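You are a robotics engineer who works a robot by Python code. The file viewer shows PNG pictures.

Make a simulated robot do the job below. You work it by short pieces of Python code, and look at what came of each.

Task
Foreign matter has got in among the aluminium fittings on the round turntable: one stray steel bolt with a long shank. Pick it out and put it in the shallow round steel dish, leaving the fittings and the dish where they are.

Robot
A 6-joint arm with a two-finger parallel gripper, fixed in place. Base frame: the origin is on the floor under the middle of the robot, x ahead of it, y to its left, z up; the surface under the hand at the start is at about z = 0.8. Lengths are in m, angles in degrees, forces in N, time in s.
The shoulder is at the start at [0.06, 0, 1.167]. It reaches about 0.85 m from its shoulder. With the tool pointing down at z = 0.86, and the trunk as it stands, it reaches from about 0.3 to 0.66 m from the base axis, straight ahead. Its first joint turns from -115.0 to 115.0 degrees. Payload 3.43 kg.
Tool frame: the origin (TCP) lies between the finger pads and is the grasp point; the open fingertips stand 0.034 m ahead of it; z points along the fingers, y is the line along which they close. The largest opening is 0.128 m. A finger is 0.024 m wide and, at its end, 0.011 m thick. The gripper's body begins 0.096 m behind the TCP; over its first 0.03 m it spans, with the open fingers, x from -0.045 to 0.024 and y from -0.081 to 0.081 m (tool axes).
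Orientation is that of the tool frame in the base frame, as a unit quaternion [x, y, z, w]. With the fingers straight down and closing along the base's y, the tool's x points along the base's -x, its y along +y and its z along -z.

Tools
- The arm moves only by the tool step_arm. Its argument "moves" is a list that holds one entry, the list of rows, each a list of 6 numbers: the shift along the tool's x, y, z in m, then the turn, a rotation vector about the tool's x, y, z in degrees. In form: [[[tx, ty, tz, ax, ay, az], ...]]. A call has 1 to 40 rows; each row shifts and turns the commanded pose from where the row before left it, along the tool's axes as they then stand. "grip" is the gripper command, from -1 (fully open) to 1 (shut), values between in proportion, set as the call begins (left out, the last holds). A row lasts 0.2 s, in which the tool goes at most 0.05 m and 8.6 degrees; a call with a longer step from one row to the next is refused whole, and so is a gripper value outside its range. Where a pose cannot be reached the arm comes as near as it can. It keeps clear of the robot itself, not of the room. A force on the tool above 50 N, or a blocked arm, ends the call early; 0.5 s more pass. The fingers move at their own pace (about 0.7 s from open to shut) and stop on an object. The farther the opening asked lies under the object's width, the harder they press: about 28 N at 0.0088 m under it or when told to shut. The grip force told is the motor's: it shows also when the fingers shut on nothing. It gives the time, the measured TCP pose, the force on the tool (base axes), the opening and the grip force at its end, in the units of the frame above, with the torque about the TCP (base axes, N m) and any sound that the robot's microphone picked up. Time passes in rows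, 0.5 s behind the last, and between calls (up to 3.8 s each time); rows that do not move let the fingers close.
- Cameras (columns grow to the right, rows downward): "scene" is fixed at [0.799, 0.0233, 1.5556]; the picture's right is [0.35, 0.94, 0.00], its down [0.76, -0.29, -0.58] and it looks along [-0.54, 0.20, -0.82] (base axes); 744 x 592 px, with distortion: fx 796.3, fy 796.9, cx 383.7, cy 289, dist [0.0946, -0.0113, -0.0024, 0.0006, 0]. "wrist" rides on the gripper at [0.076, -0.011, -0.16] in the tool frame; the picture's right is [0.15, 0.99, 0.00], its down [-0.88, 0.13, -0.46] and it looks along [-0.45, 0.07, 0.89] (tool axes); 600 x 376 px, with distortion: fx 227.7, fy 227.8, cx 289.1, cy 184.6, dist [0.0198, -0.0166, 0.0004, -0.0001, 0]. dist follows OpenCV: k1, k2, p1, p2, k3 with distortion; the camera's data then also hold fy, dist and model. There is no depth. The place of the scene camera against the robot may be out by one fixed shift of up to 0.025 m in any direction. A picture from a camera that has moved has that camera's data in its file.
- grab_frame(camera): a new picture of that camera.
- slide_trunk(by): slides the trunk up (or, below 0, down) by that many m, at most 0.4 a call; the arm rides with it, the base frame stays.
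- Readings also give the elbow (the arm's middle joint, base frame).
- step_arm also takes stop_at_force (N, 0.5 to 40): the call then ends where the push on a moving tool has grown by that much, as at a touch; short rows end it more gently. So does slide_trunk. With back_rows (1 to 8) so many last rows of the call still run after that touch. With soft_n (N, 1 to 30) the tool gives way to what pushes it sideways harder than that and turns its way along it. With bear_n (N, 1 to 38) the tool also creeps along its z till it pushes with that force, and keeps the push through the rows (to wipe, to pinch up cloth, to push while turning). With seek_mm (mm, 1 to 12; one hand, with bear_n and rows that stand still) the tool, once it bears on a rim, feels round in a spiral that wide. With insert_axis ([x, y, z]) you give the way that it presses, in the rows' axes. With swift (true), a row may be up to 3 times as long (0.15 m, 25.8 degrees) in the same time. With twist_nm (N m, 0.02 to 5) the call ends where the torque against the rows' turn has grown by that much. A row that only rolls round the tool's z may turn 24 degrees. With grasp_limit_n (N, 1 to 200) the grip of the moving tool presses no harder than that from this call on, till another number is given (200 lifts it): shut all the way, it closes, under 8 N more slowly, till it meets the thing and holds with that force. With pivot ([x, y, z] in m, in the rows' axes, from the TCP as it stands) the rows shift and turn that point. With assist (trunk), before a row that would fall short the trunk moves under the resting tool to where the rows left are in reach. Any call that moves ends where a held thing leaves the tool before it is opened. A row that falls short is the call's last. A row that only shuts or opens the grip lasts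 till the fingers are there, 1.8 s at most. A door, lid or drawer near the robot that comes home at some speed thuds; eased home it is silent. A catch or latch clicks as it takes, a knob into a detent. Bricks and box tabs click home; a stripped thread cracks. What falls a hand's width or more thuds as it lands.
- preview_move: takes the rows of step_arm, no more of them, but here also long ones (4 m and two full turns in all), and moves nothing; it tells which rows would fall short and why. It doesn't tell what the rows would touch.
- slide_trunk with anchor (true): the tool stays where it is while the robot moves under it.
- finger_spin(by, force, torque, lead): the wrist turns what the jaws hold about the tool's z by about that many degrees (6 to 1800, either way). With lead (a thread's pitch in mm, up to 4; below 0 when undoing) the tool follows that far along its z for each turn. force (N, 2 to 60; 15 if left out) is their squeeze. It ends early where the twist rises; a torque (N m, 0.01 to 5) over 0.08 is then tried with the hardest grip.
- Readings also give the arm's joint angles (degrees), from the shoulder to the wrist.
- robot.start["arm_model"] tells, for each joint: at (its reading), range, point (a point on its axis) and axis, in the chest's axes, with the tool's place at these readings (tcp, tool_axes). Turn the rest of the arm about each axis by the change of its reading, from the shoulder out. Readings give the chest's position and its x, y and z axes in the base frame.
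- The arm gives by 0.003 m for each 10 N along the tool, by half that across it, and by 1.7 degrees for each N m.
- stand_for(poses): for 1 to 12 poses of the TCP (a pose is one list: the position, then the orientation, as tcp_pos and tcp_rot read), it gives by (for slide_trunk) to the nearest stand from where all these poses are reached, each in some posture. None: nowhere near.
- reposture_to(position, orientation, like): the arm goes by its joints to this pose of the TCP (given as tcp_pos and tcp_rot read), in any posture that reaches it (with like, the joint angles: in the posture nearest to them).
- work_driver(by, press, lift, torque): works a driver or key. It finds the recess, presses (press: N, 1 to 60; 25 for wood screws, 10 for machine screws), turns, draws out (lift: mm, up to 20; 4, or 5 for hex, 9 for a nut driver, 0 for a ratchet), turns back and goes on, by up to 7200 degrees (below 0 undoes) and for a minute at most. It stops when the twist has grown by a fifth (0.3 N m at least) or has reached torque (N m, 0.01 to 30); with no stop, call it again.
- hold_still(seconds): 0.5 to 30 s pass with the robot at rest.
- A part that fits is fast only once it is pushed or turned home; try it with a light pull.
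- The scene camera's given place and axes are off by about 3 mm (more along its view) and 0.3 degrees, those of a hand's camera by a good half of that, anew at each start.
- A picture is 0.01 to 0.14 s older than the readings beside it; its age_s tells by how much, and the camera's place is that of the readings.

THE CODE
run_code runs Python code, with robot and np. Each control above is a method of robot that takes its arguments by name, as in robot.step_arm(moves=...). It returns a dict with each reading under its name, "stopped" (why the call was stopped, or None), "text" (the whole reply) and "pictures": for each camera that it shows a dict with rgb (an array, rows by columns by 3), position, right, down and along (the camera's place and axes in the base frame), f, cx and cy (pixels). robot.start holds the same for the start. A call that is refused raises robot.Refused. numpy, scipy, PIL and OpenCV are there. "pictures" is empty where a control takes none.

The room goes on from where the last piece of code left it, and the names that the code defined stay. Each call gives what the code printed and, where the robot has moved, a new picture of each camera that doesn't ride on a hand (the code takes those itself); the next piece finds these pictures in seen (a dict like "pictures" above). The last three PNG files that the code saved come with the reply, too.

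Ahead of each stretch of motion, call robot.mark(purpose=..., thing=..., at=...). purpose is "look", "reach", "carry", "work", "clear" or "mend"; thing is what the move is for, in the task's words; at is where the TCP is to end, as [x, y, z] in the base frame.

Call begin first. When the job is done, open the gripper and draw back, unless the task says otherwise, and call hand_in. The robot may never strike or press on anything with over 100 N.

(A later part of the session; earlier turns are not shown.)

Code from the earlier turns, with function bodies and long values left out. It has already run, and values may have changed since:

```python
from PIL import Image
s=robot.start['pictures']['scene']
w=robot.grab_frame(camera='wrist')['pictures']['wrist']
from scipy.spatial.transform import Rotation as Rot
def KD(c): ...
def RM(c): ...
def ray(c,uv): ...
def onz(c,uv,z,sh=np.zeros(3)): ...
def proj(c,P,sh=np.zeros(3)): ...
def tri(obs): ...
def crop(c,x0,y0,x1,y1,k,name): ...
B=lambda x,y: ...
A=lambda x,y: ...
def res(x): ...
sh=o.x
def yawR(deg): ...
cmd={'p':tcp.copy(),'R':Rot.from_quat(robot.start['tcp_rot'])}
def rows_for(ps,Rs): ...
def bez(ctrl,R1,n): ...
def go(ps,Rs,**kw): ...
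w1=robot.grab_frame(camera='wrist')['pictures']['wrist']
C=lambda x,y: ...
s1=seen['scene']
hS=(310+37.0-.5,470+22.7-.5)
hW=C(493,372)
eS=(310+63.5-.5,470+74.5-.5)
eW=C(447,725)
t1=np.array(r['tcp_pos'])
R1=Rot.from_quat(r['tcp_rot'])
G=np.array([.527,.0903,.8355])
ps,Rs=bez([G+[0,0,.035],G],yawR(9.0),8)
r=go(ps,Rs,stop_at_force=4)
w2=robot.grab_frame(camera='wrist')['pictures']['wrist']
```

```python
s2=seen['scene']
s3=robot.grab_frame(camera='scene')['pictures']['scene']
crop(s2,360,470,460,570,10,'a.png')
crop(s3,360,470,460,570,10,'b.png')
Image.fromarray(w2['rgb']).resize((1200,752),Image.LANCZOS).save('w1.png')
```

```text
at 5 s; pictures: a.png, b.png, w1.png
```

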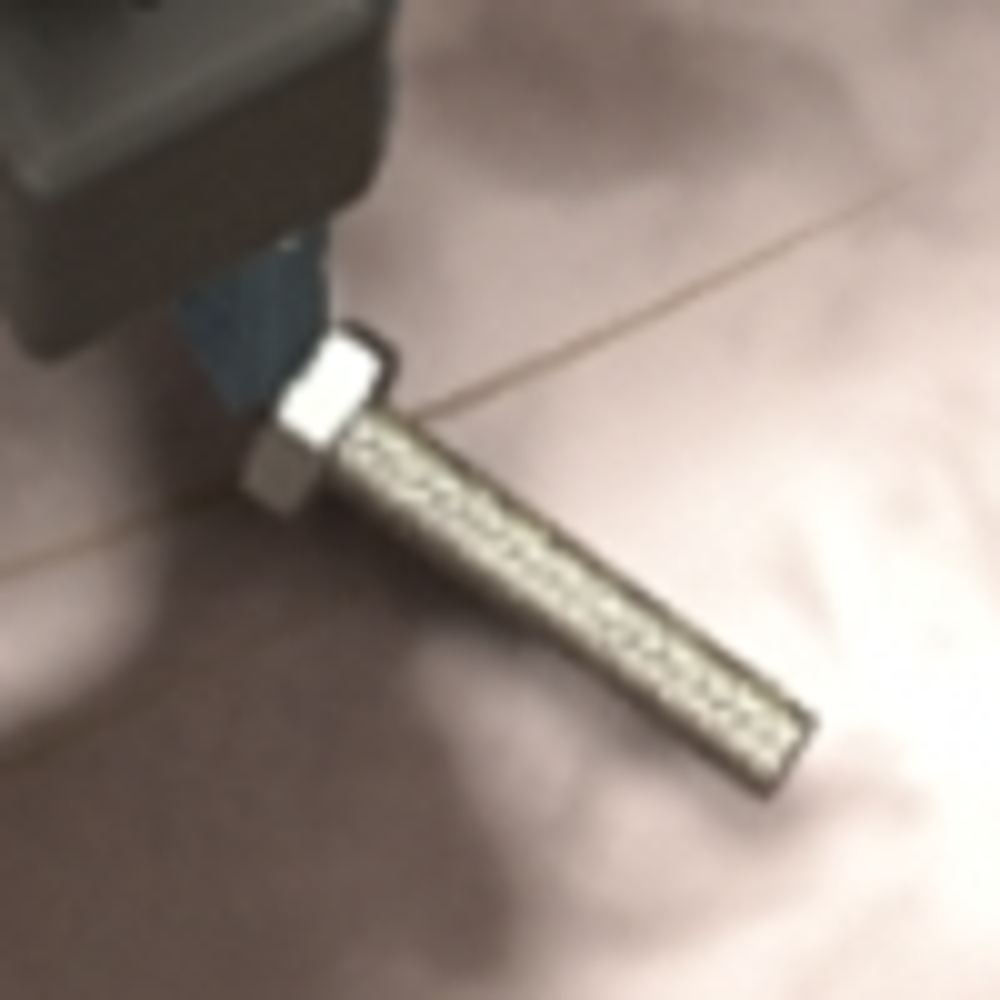

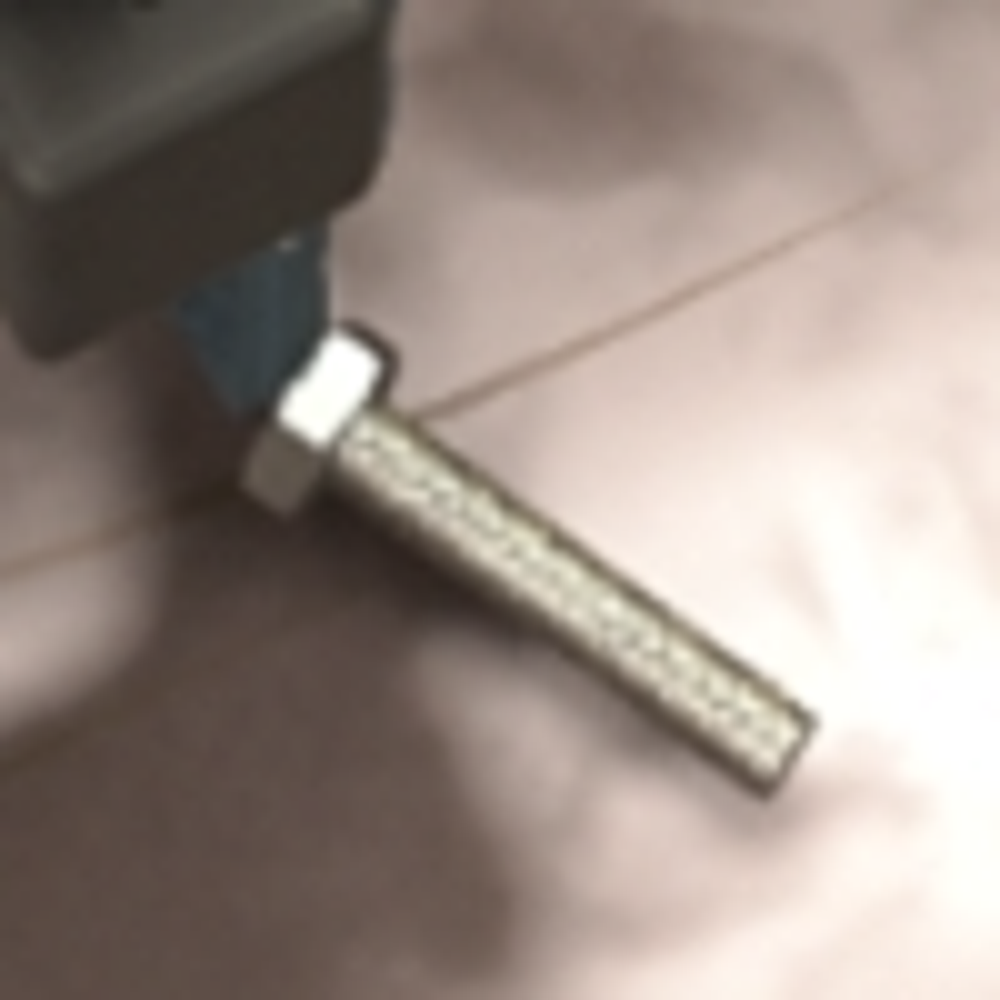

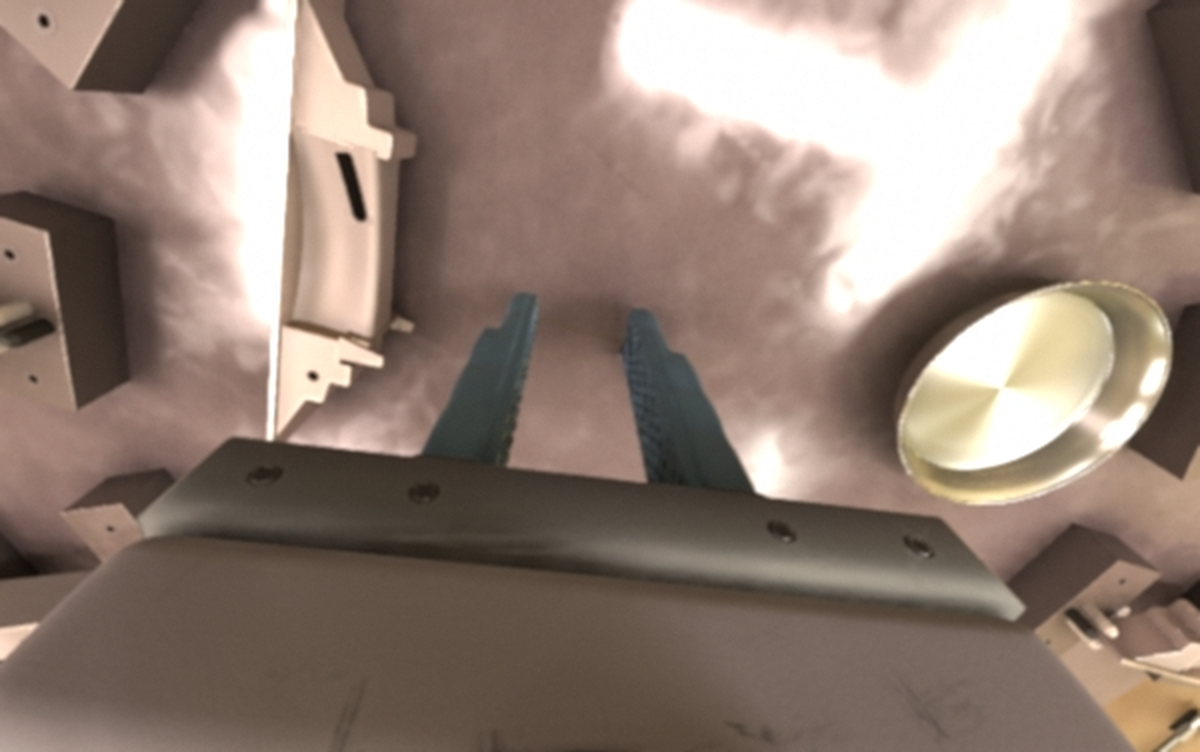

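```python
H=onz(s3,(392.5,508.1),.8206,sh); E=onz(s3,(438.5,545),.8125,sh)
ang=np.degrees(np.arctan2(*(E-H)[[1,0]])); print(H,E,ang,np.linalg.norm(E-H))
# axis from silhouette midpoints
a=onz(s3,(360+35.8-.5,470+44.5-.5),.811,sh); b=onz(s3,(360+79.3-.5,470+76-.5),.808,sh); print(a,b,np.degrees(np.arctan2(*(b-a)[[1,0]])))
d=(E-H)[:2]/np.linalg.norm((E-H)[:2]); G2=np.r_[H[:2]+.022*d+[.001,.0005],.8365]; print(G2)
ps,Rs=bez([cmd['p']+[-.002,-.003,.04],[G2[0],G2[1],.89],[G2[0],G2[1],.872]],yawR(ang),8)
print(np.round(ps,4)); print(np.round(rows_for(ps,Rs),3))
print(robot.preview_move(moves=[rows_for(list(ps)+[G2],Rs+[Rs[-1]])])['text'])
```

```text
[0.53398537 0.12161576 0.8206    ] [0.57836723 0.15001498 0.8125    ] 32.614501679726814 0.05330924002386174
[0.53697018 0.12339383 0.811     ] [0.57765146 0.15088978 0.808     ] 34.0542543483854
[0.55351632 0.13397341 0.8365    ]
[[0.5248 0.0892 0.8544]
 [0.5254 0.0901 0.8632]
 [0.5287 0.0954 0.8741]
 [0.5353 0.1056 0.8817]
 [0.543  0.1176 0.8839]
 [0.5497 0.128  0.8812]
 [0.5531 0.1334 0.8753]
 [0.5535 0.134  0.872 ]]
[[ 0.000e+00 -0.000e+00 -3.000e-03 -1.000e-02 -3.000e-03 -1.042e+00]
 [-1.000e-03  1.000e-03 -9.000e-03 -2.500e-02 -7.000e-03 -2.746e+00]
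 [-4.000e-03  4.000e-03 -1.100e-02 -3.600e-02 -1.000e-02 -3.882e+00]
 [-9.000e-03  8.000e-03 -8.000e-03 -4.100e-02 -1.200e-02 -4.450e+00]
 [-1.100e-02  9.000e-03 -2.000e-03 -4.100e-02 -1.200e-02 -4.450e+00]
 [-1.000e-02  7.000e-03  3.000e-03 -3.600e-02 -1.000e-02 -3.882e+00]
 [-6.000e-03  3.000e-03  6.000e-03 -2.500e-02 -7.000e-03 -2.746e+00]
 [-1.000e-03  0.000e+00  3.000e-03 -1.000e-02 -3.000e-03 -1.042e+00]]
every row is in reach
at 5 s; pictures: scene
```

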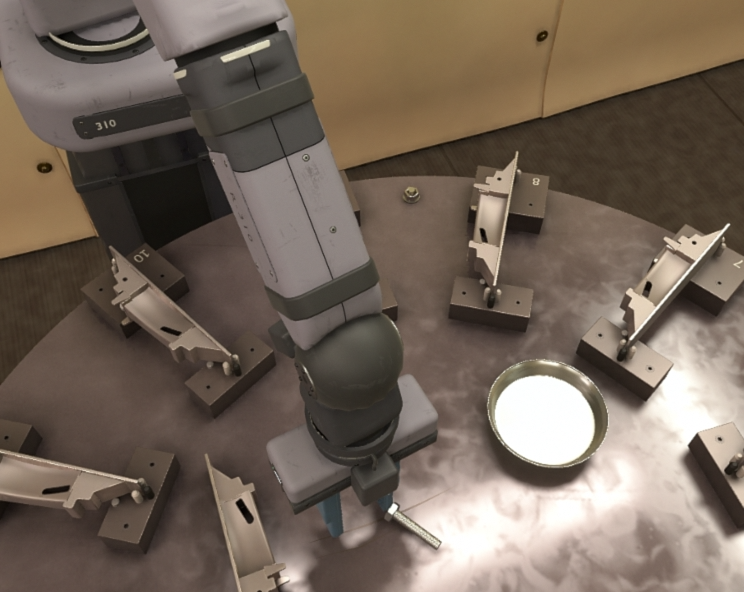

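```python
robot.mark(purpose='mend',thing='stray steel bolt',at=[float(G2[0]),float(G2[1]),.872])
r=go(ps,Rs)
w3=robot.grab_frame(camera='wrist')['pictures']['wrist']
s4=robot.grab_frame(camera='scene')['pictures']['scene']
crop(w3,230,90,360,220,8,'a.png')
crop(s4,360,470,460,570,10,'b.png')
```

```text
time: 7.2
tcp_pos: [0.5547, 0.1342, 0.8714]
tcp_rot: [-0.282, 0.959, 0.001, -0.001]
force: [-0.2, 0.4, 1.0]
torque: [-0.02, 0.02, 0.03]
grip_width: 0.0403
finger_force: 0.0
joint angles: [-15.2, 56.4, 0.0, 76.3, 0.1, 47.5, -17.6]
elbow: [0.3145, 0.0713, 1.3035]
joints allow a turn about the tool's z of: [190.0, -150.0]
trunk travel left (down, up): [-0.847, 0.143]
chest position: [0.0008, -0.0007, 1.167]
chest axes: [[1.0, 0.0, 0.0], [0.0, 1.0, 0.0001], [0.0, -0.0001, 1.0]]
at 7 s; pictures: scene, a.png, b.png
```

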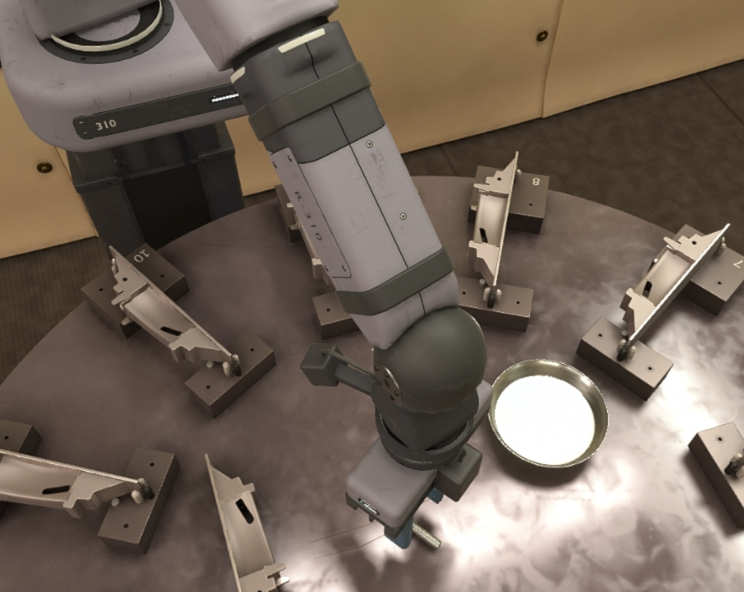

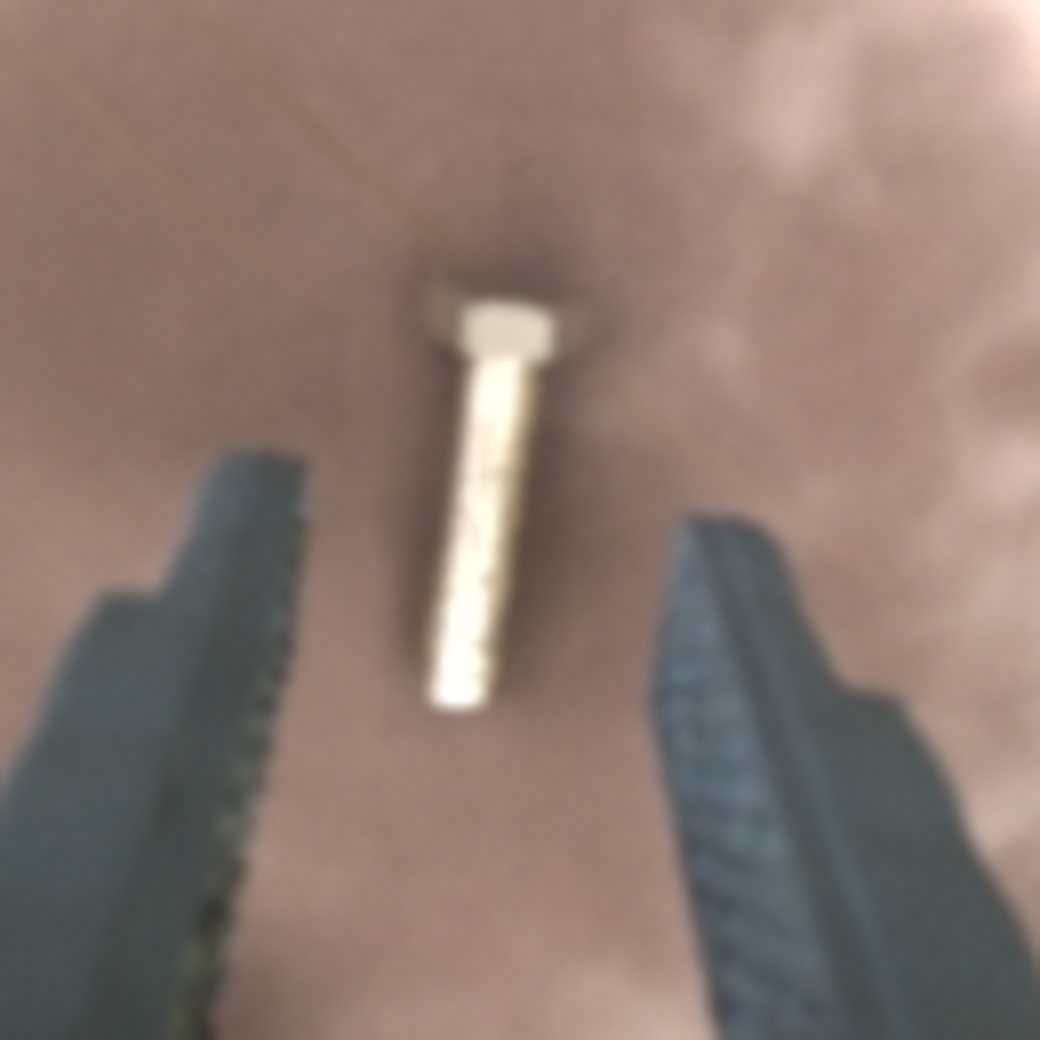

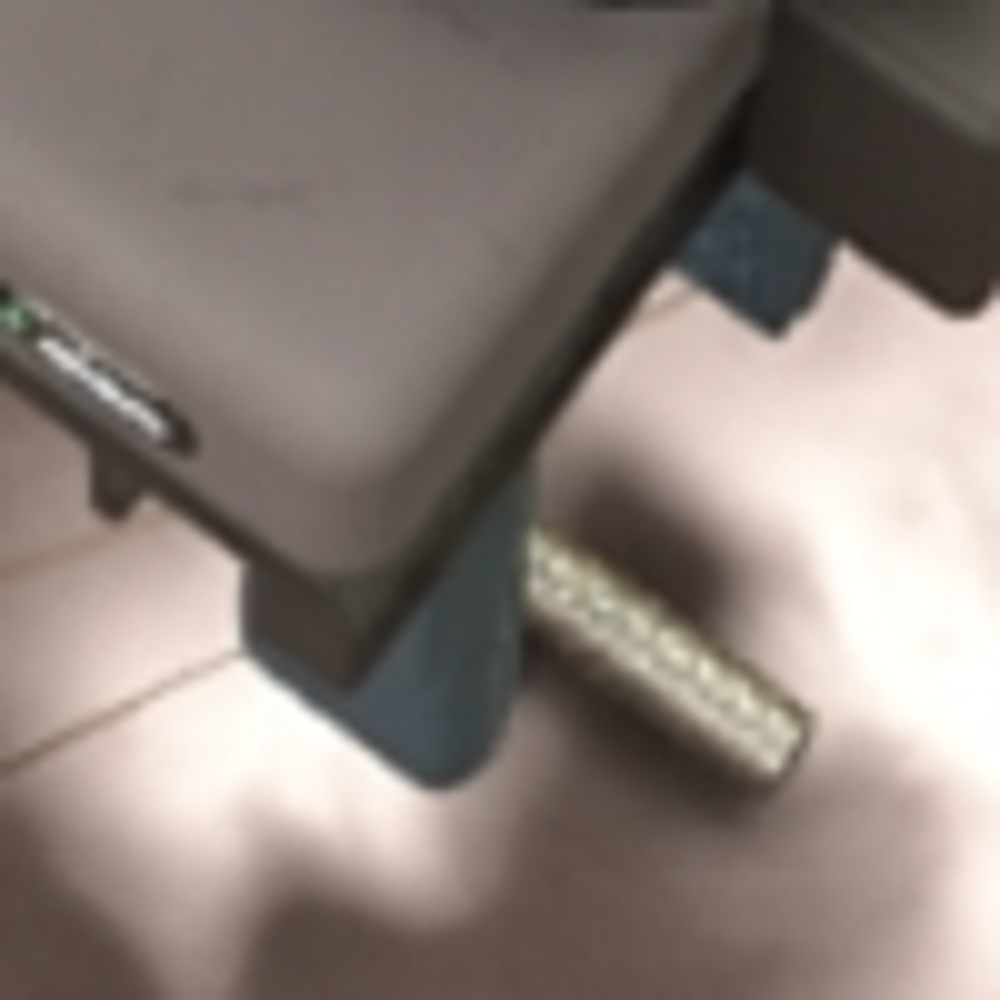

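```python
a=onz(w3,C(508,331),.818);b=onz(w3,C(458,709),.812);ang=np.degrees(np.arctan2(*(b-a)[[1,0]]));print(a,b,ang)
d=(b-a)[:2]/np.linalg.norm((b-a)[:2]); G3=np.r_[a[:2]+.022*d,.836]; print(G3)
assert np.linalg.norm(G3[:2]-G2[:2])<.005 and abs(ang-33)<5
robot.mark(purpose='reach',thing='stray steel bolt',at=G3.tolist())
ps,Rs=bez([G3+[0,0,.025],G3],yawR(ang),6)
r=go(ps,Rs,stop_at_force=4)
w4=robot.grab_frame(camera='wrist')['pictures']['wrist']
crop(w4,230,90,360,220,8,'a.png')
```

```text
[0.53541605 0.12075617 0.818     ] [0.57836388 0.15031451 0.812     ] 34.53723484264428
[0.55353872 0.13322889 0.836     ]
time: 9.3
tcp_pos: [0.554, 0.1337, 0.8353]
tcp_rot: [-0.299, 0.954, 0.002, -0.001]
force: [0.3, 0.6, -0.5]
torque: [0.0, 0.03, 0.0]
grip_width: 0.0403
finger_force: 0.1
joint angles: [-15.1, 61.2, 0.0, 74.6, 0.2, 44.3, -19.8]
elbow: [0.3276, 0.07, 1.2793]
joints allow a turn about the tool's z of: [190.0, -150.0]
trunk travel left (down, up): [-0.847, 0.143]
chest position: [0.0008, -0.0006, 1.167]
chest axes: [[1.0, 0.0, 0.0], [0.0, 1.0, 0.0], [0.0, 0.0, 1.0]]
at 9 s; pictures: scene, a.png
```

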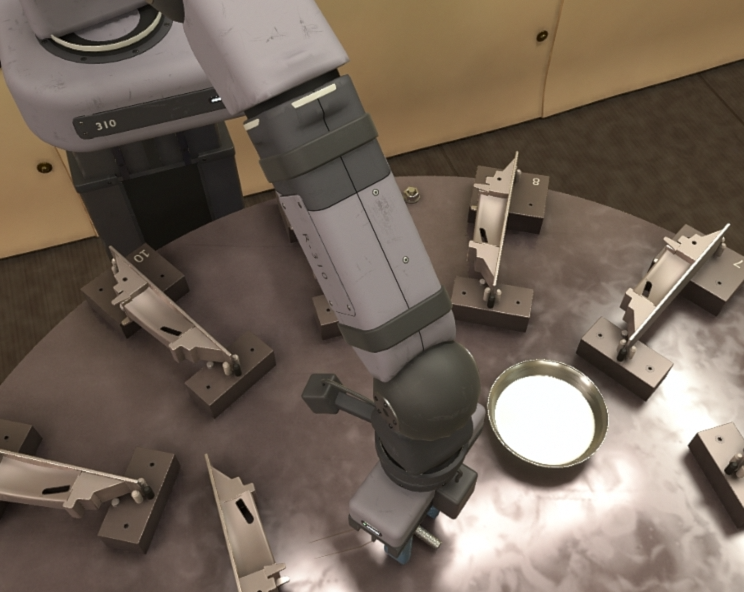

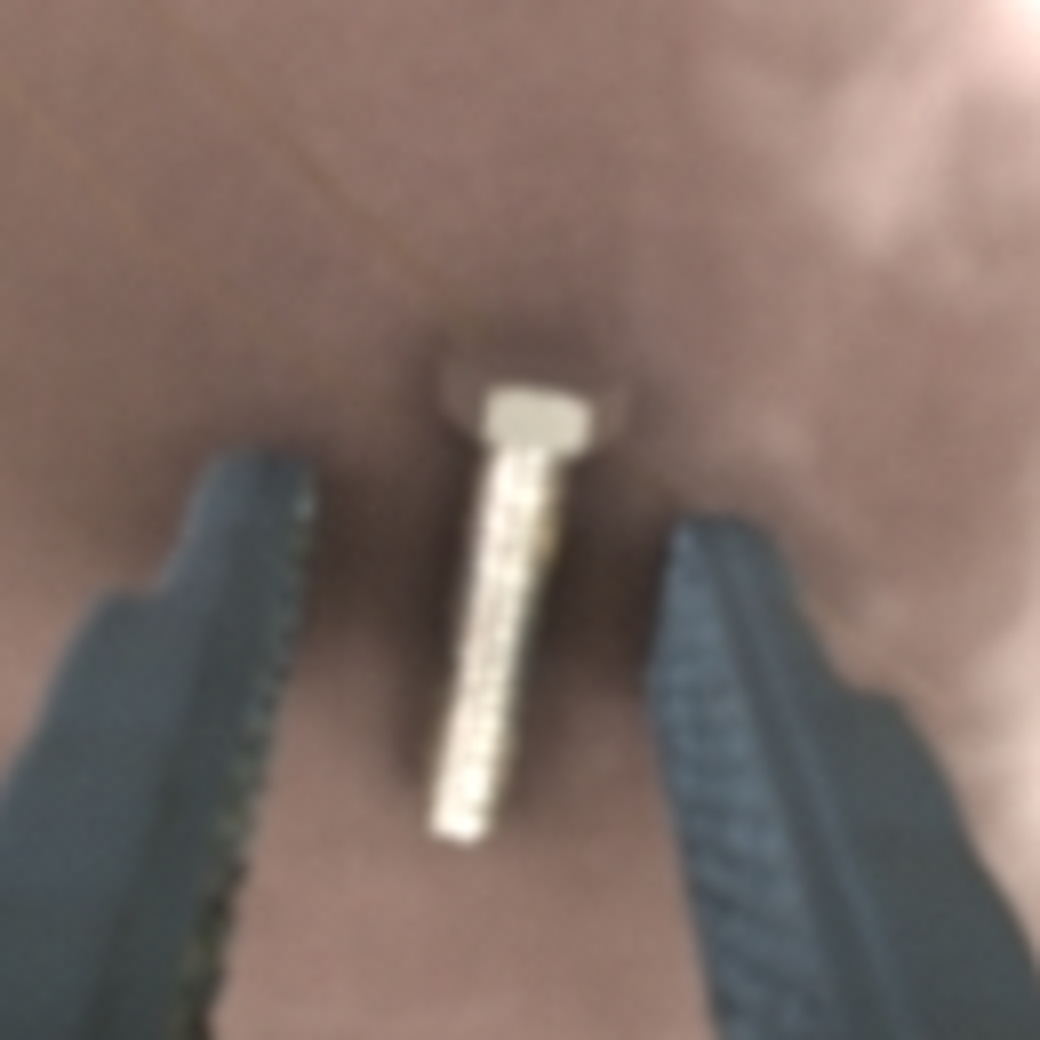

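```python
r=robot.step_arm(moves=[[[0]*6]],grip=1); print(r['text'])
w5=robot.grab_frame(camera='wrist')['pictures']['wrist']
crop(w5,230,90,360,220,8,'a.png')
Image.fromarray(w5['rgb']).resize((1200,752),Image.LANCZOS).save('w1.png')
```

```text
time: 9.9
tcp_pos: [0.5541, 0.1335, 0.8354]
tcp_rot: [-0.299, 0.954, 0.001, 0.0]
force: [-0.3, 0.4, 0.5]
mean force: [0.25, -0.13, 0.12]
torque: [-0.02, 0.0, -0.02]
grip_width: 0.0084
finger_force: 28.1
joint angles: [-15.1, 61.2, 0.0, 74.6, 0.2, 44.3, -19.8]
elbow: [0.3268, 0.0712, 1.2808]
joints allow a turn about the tool's z of: [190.0, -150.0]
trunk travel left (down, up): [-0.847, 0.143]
chest position: [0.0008, -0.0006, 1.167]
chest axes: [[1.0, 0.0, 0.0], [0.0, 1.0, 0.0], [0.0, 0.0, 1.0]]
at 10 s; pictures: scene, a.png, w1.png
```

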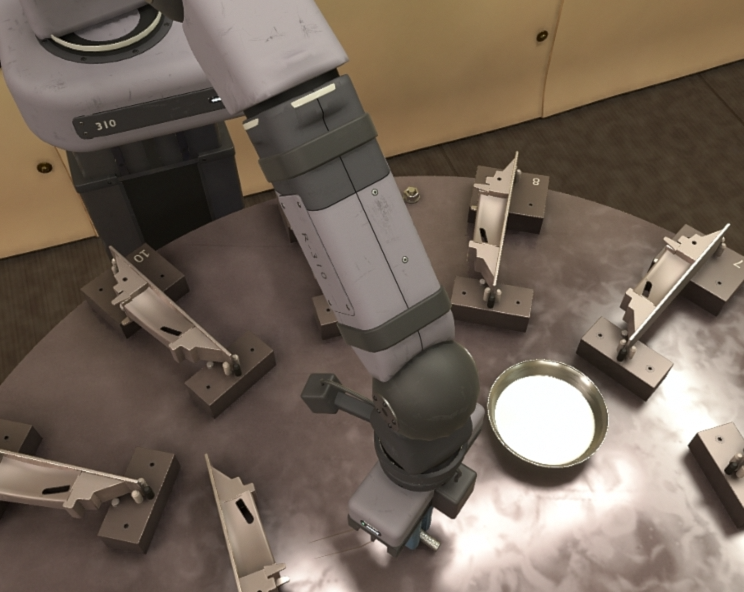

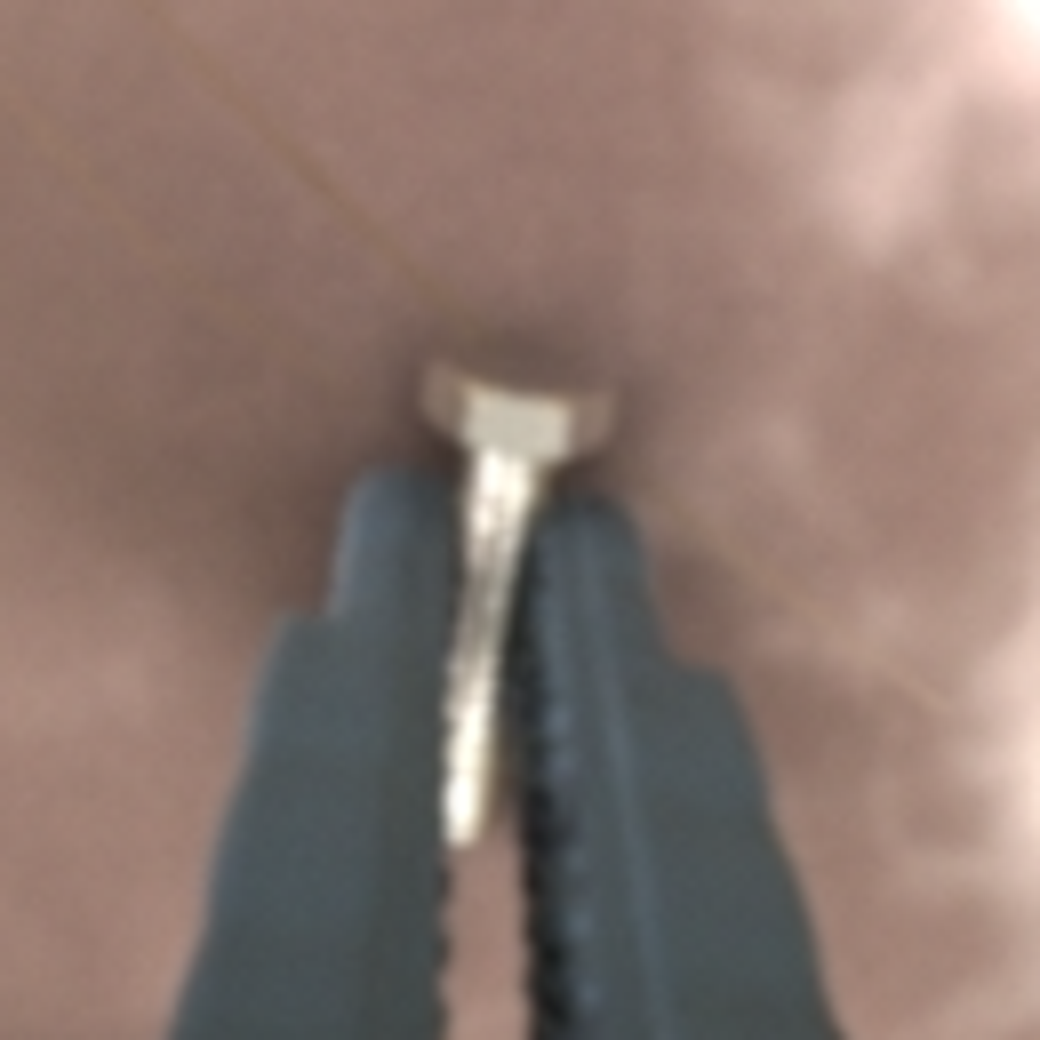

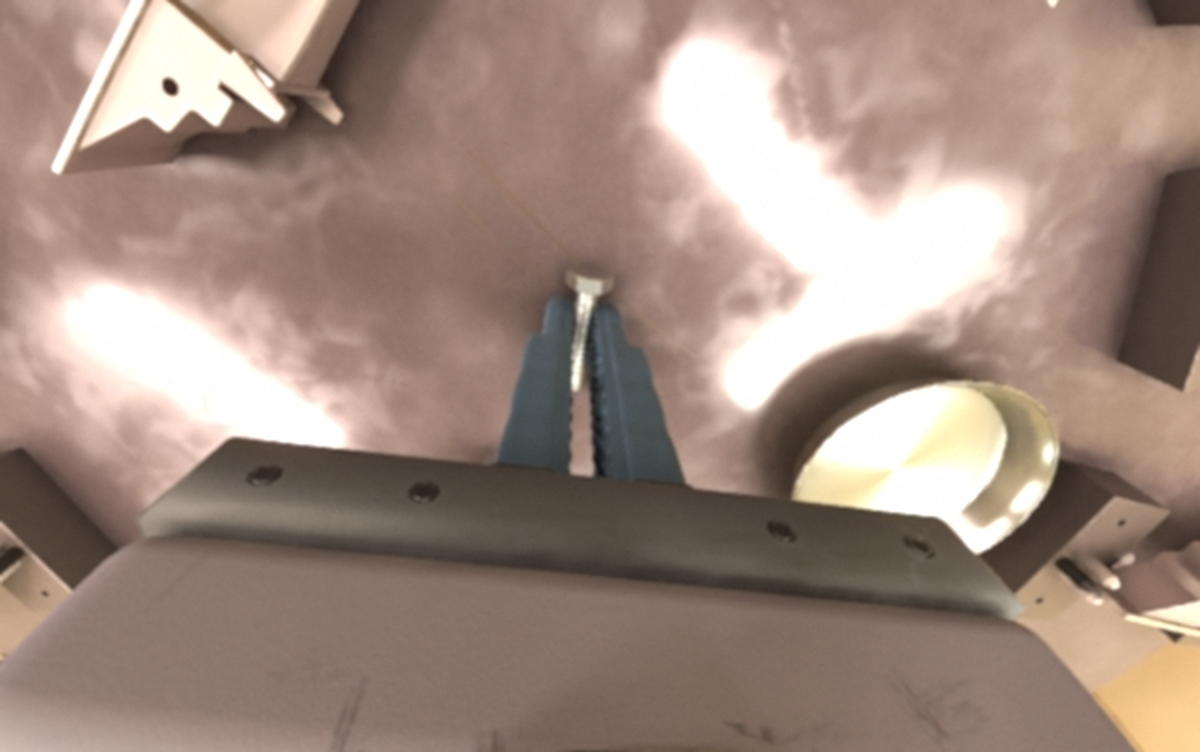

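```python
obs=[(w['position'],ray(w,A(615,1133))),(w1['position'],ray(w1,(410+452/7-.5,115+472/7-.5))),(w2['position'],ray(w2,(1003/2-.5,388/2-.5))),(w5['position'],ray(w5,(902/2-.5,466/2-.5)))]
print(tri(obs), tri(obs+[(s['position']+sh,ray(s,(470+525/7-.5,345+522/7-.5)))]))
Dp=np.array([.4965,.301,.858])
ps,Rs=bez([cmd['p']+[0,0,.11],Dp+[0,0,.09],Dp],cmd['R'],13)
print(np.round(ps,3))
robot.mark(purpose='carry',thing='stray steel bolt to the steel dish',at=[.4965,.301,.84])
r=go(ps,Rs)
w6=robot.grab_frame(camera='wrist')['pictures']['wrist']
crop(w6,200,60,390,250,6,'a.png')
```

```text
(array([0.49785284, 0.30042138, 0.81238279]), [np.float64(0.0017357318355771187), np.float64(0.000926283776483077), np.float64(0.001156687653964152), np.float64(0.0026977810197397847)]) (array([0.49821227, 0.30098939, 0.81172622]), [np.float64(0.0016017382603295293), np.float64(0.0008418451416954165), np.float64(0.0009097174187796314), np.float64(0.0029745955595102355), np.float64(0.0007291028632034129)])
[[0.554 0.133 0.84 ]
 [0.553 0.135 0.853]
 [0.551 0.14  0.87 ]
 [0.547 0.151 0.89 ]
 [0.541 0.171 0.907]
 [0.532 0.197 0.919]
 [0.522 0.225 0.922]
 [0.513 0.252 0.918]
 [0.505 0.276 0.907]
 [0.5   0.292 0.891]
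 [0.497 0.299 0.874]
 [0.497 0.301 0.862]
 [0.496 0.301 0.858]]
time: 13.0
tcp_pos: [0.4966, 0.3014, 0.8588]
tcp_rot: [-0.299, 0.954, 0.002, -0.001]
force: [-0.1, 0.4, 0.0]
torque: [0.01, 0.0, -0.02]
grip_width: 0.0084
finger_force: 28.0
joint angles: [-34.6, 61.3, 0.0, 69.1, 0.2, 49.7, -0.3]
elbow: [0.2904, 0.1561, 1.2815]
joints allow a turn about the tool's z of: [170.0, -170.0]
trunk travel left (down, up): [-0.847, 0.143]
chest position: [0.0008, -0.0006, 1.167]
chest axes: [[1.0, 0.0, 0.0], [0.0, 1.0, 0.0], [0.0, 0.0, 1.0]]
at 13 s; pictures: scene, a.png
```

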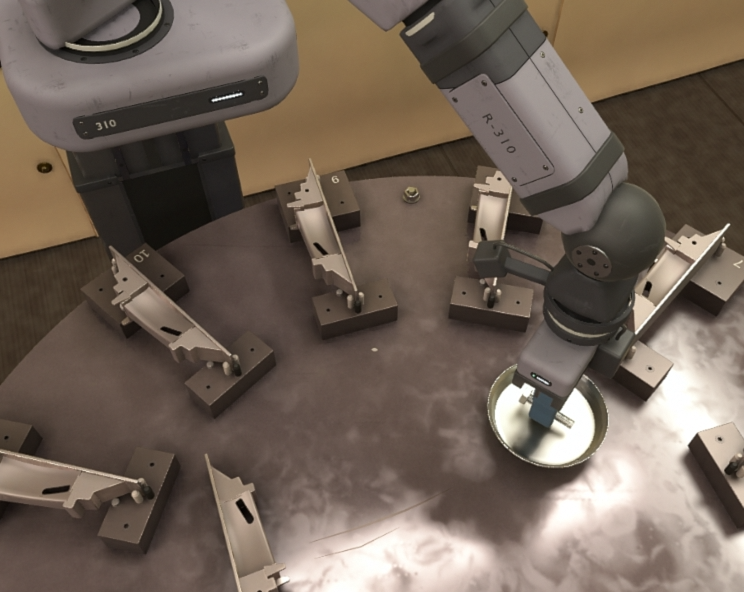

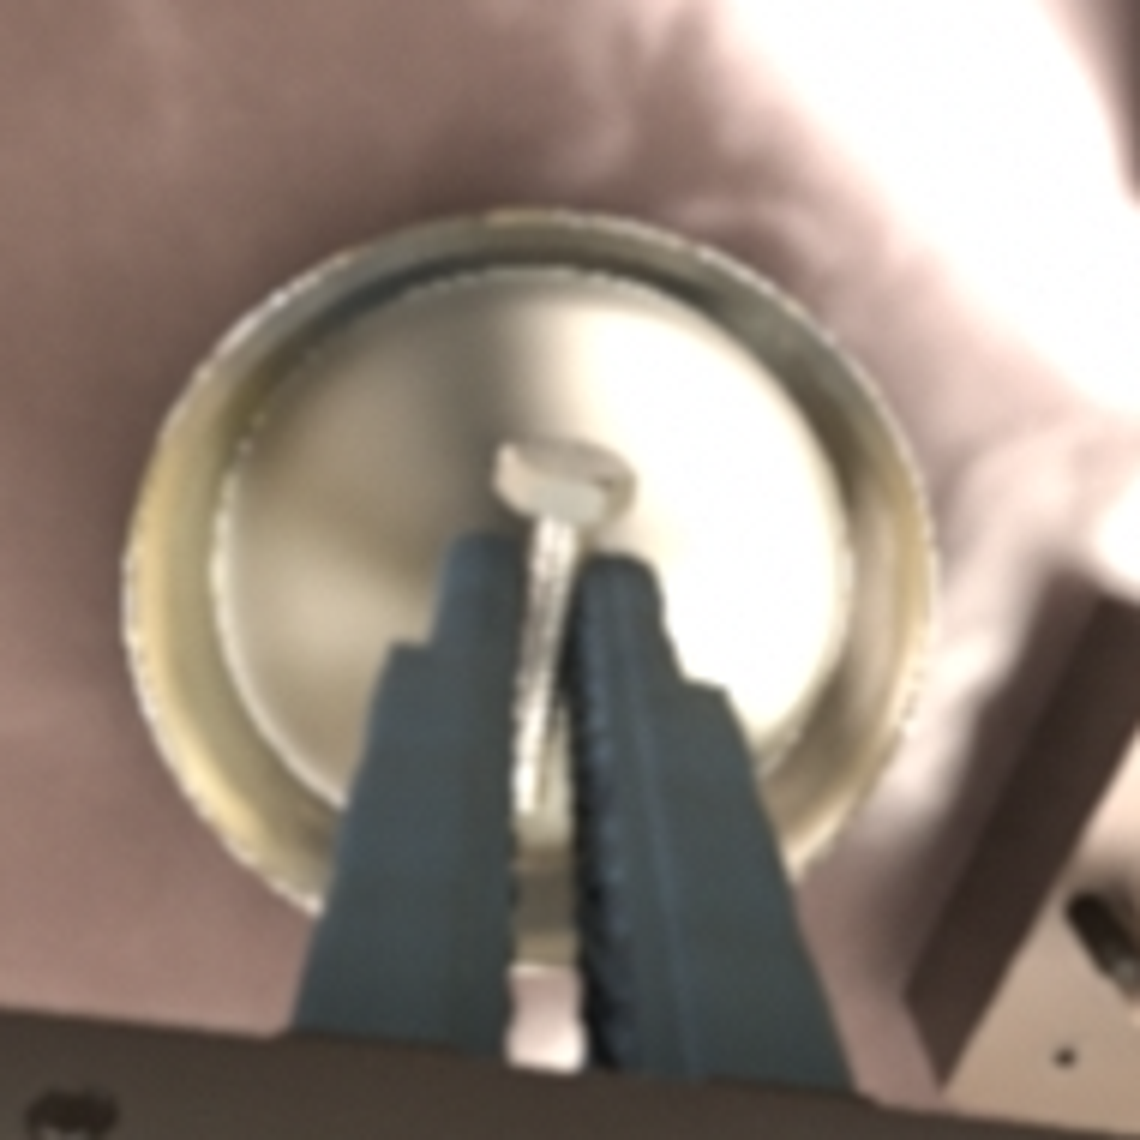

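```python
zs=np.r_[.854,.850,np.arange(.8475,.835,-.0025)]
r=go([np.array([Dp[0],Dp[1],z]) for z in zs],[cmd['R']]*len(zs),stop_at_force=3)
w7=robot.grab_frame(camera='wrist')['pictures']['wrist']
crop(w7,200,60,390,250,6,'a.png')
```

```text
time: 14.3
tcp_pos: [0.4963, 0.3025, 0.8505]
tcp_rot: [-0.299, 0.954, 0.002, 0.0]
force: [-0.4, 0.6, 0.7]
torque: [0.02, 0.0, 0.01]
grip_width: 0.0084
finger_force: 28.2
joint angles: [-34.6, 62.5, 0.0, 68.6, 0.2, 49.0, -0.3]
elbow: [0.2909, 0.158, 1.2755]
joints allow a turn about the tool's z of: [170.0, -170.0]
trunk travel left (down, up): [-0.847, 0.143]
chest position: [0.0008, -0.0006, 1.167]
chest axes: [[1.0, 0.0, 0.0], [0.0, 1.0, 0.0], [0.0, 0.0, 1.0]]
stopped in row 4: the force on the tool changed by as much as was asked; the commanded pose now lies on the row's line, as far along as the tool got
at 14 s; pictures: scene, a.png
```

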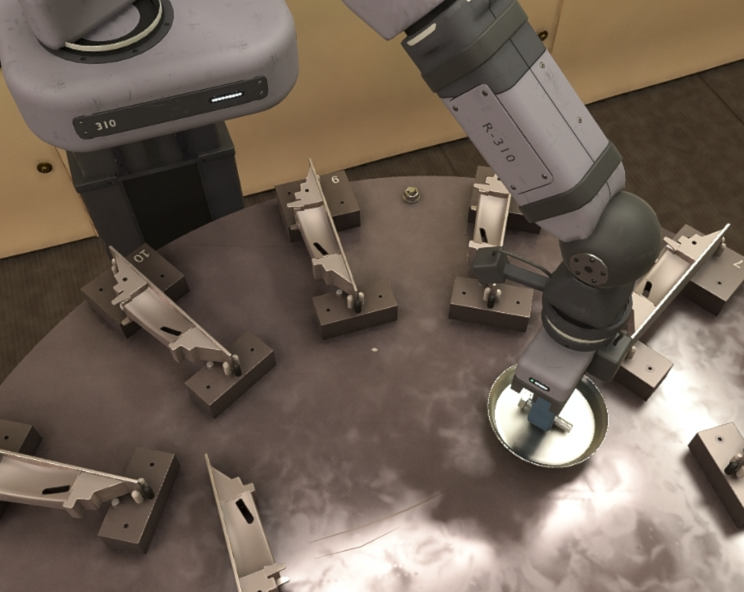

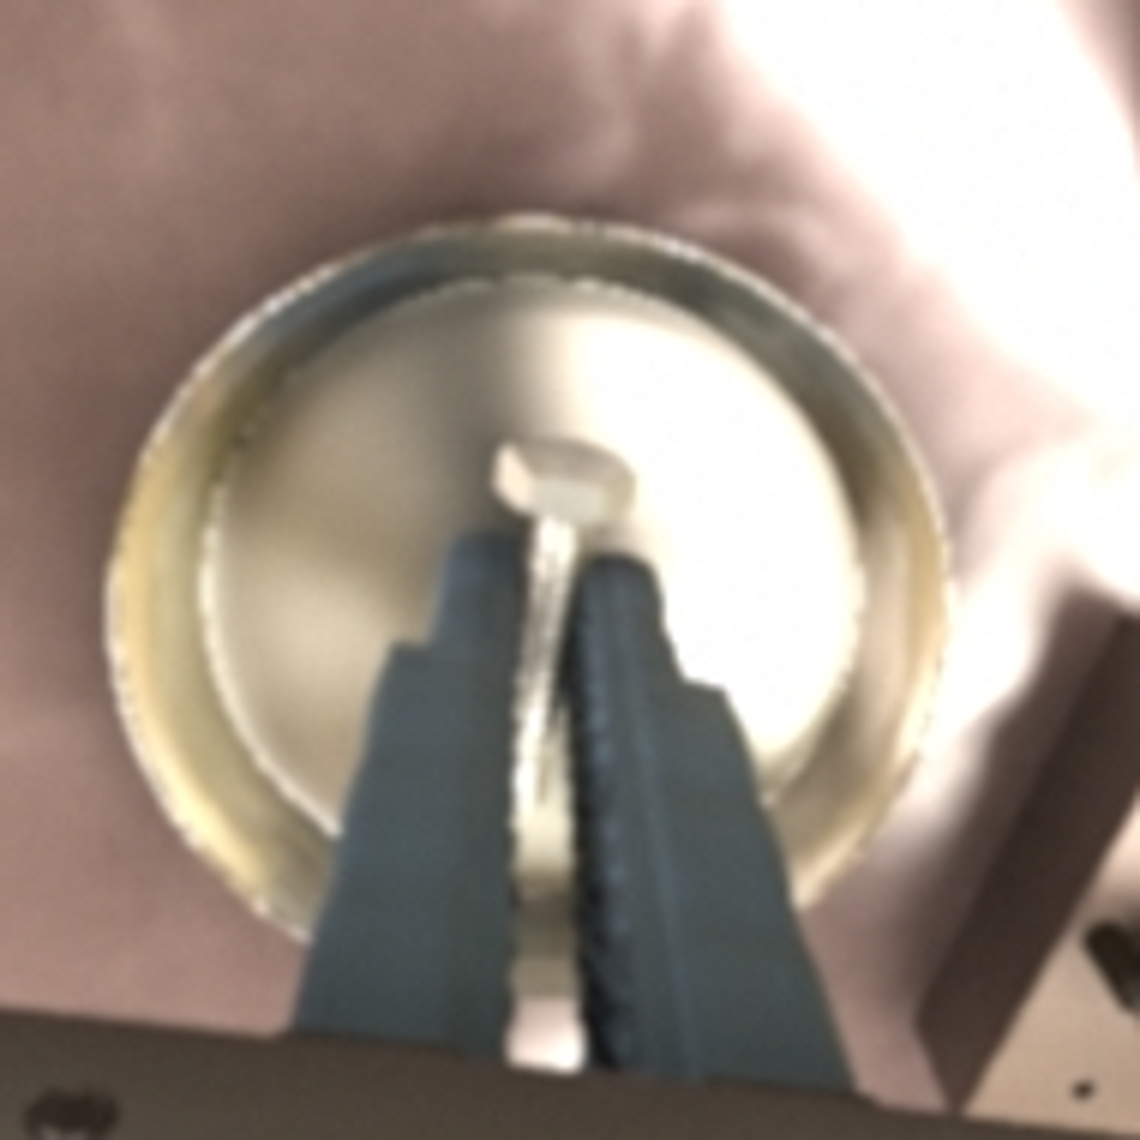

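```python
U=np.array([.485,.29,.99])
robot.mark(purpose='clear',thing='stray steel bolt in the steel dish',at=U.tolist())
r=robot.step_arm(moves=[[[0]*6]],grip=0.35); print(r['text'])
ps,Rs=bez([cmd['p']+[0,0,.09],U],cmd['R'],7)
r=go(ps,Rs)
w8=robot.grab_frame(camera='wrist')['pictures']['wrist']
s8=robot.grab_frame(camera='scene')['pictures']['scene']
Image.fromarray(w8['rgb']).resize((1200,752),Image.LANCZOS).save('w1.png')
crop(s8,470,345,625,485,7,'a.png')
Image.fromarray(((s8['rgb'].astype(int)+s['rgb'])//2).astype(np.uint8)).save('b.png')
```

```text
time: 14.8
tcp_pos: [0.4963, 0.3025, 0.8505]
tcp_rot: [-0.299, 0.954, 0.002, 0.0]
force: [-0.5, -0.7, 0.2]
mean force: [0.17, 0.23, -0.04]
torque: [0.04, 0.01, -0.03]
grip_width: 0.0413
finger_force: 0.2
joint angles: [-34.6, 62.5, 0.0, 68.6, 0.2, 49.0, -0.3]
elbow: [0.2909, 0.158, 1.2755]
joints allow a turn about the tool's z of: [170.0, -170.0]
trunk travel left (down, up): [-0.847, 0.143]
chest position: [0.0008, -0.0006, 1.167]
chest axes: [[1.0, 0.0, 0.0], [0.0, 1.0, 0.0], [0.0, 0.0, 1.0]]
time: 16.6
tcp_pos: [0.4846, 0.2877, 0.9898]
tcp_rot: [-0.299, 0.954, 0.002, 0.0]
force: [-0.6, -0.4, 0.1]
torque: [-0.03, 0.01, -0.02]
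grip_width: 0.0413
finger_force: 0.0
joint angles: [-34.0, 43.7, 0.0, 75.3, 0.2, 60.9, -0.9]
elbow: [0.2507, 0.1297, 1.3553]
joints allow a turn about the tool's z of: [170.0, -170.0]
trunk travel left (down, up): [-0.847, 0.143]
chest position: [0.0008, -0.0006, 1.167]
chest axes: [[1.0, 0.0, 0.0], [0.0, 1.0, 0.0], [0.0, 0.0, 1.0]]
at 17 s; pictures: scene, w1.png, a.png, b.png
```

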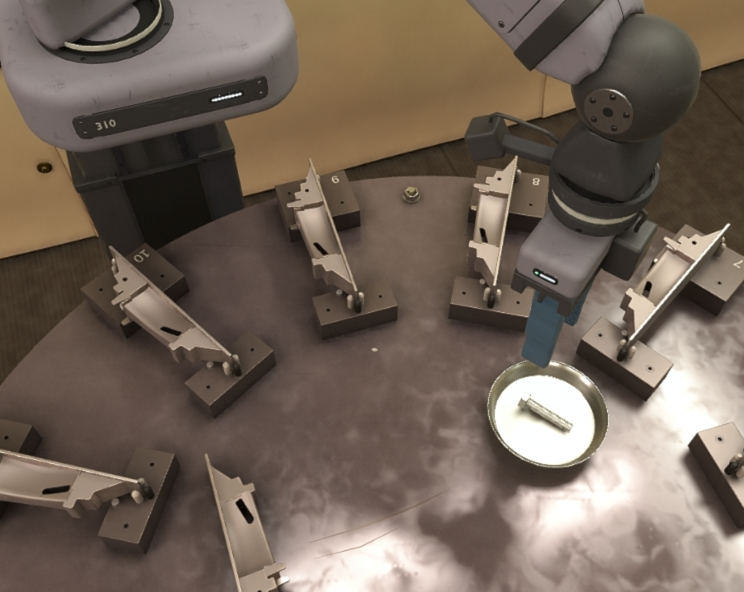

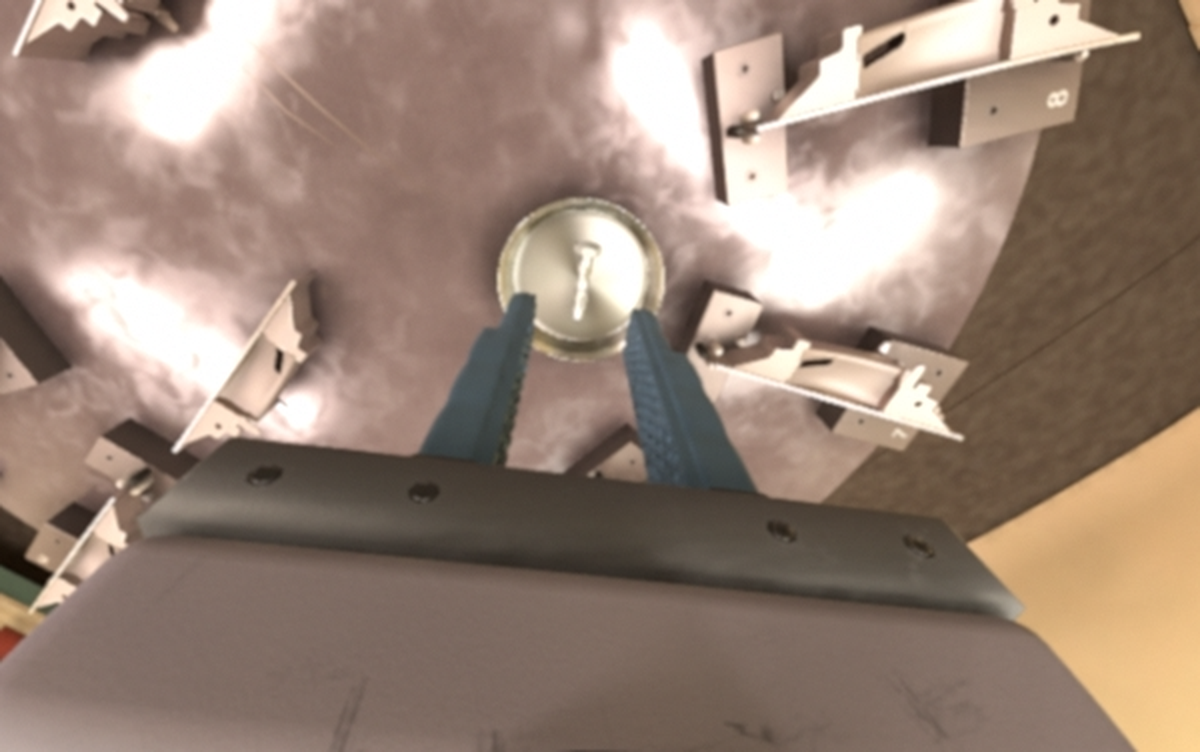

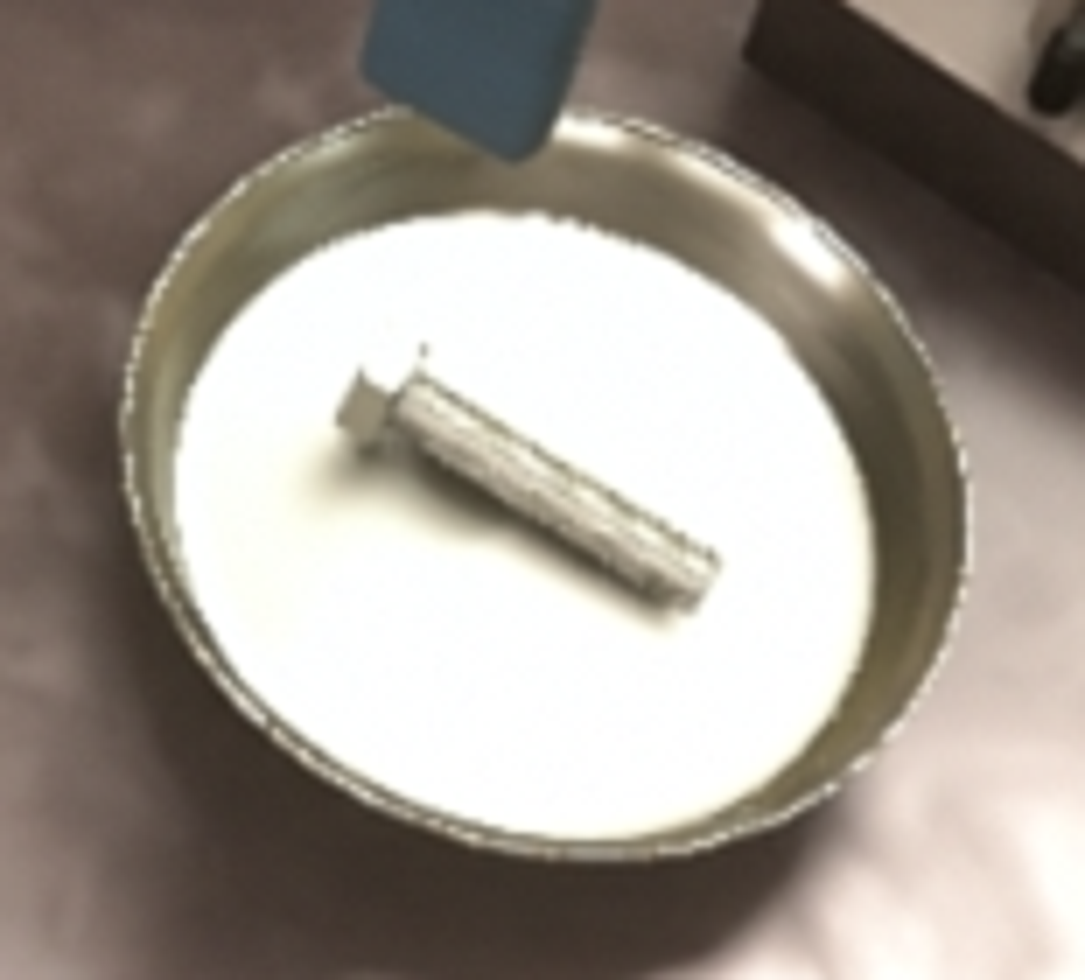

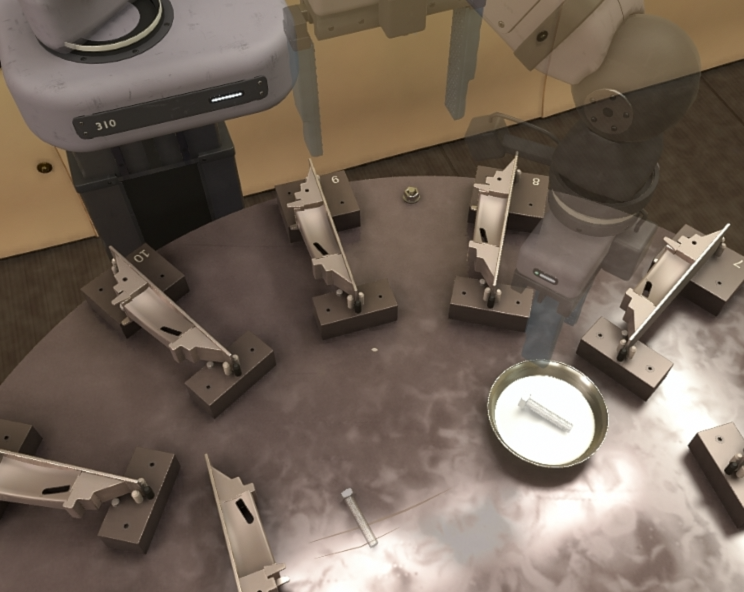

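Request:
hand_in()

```text
Handed in.
```

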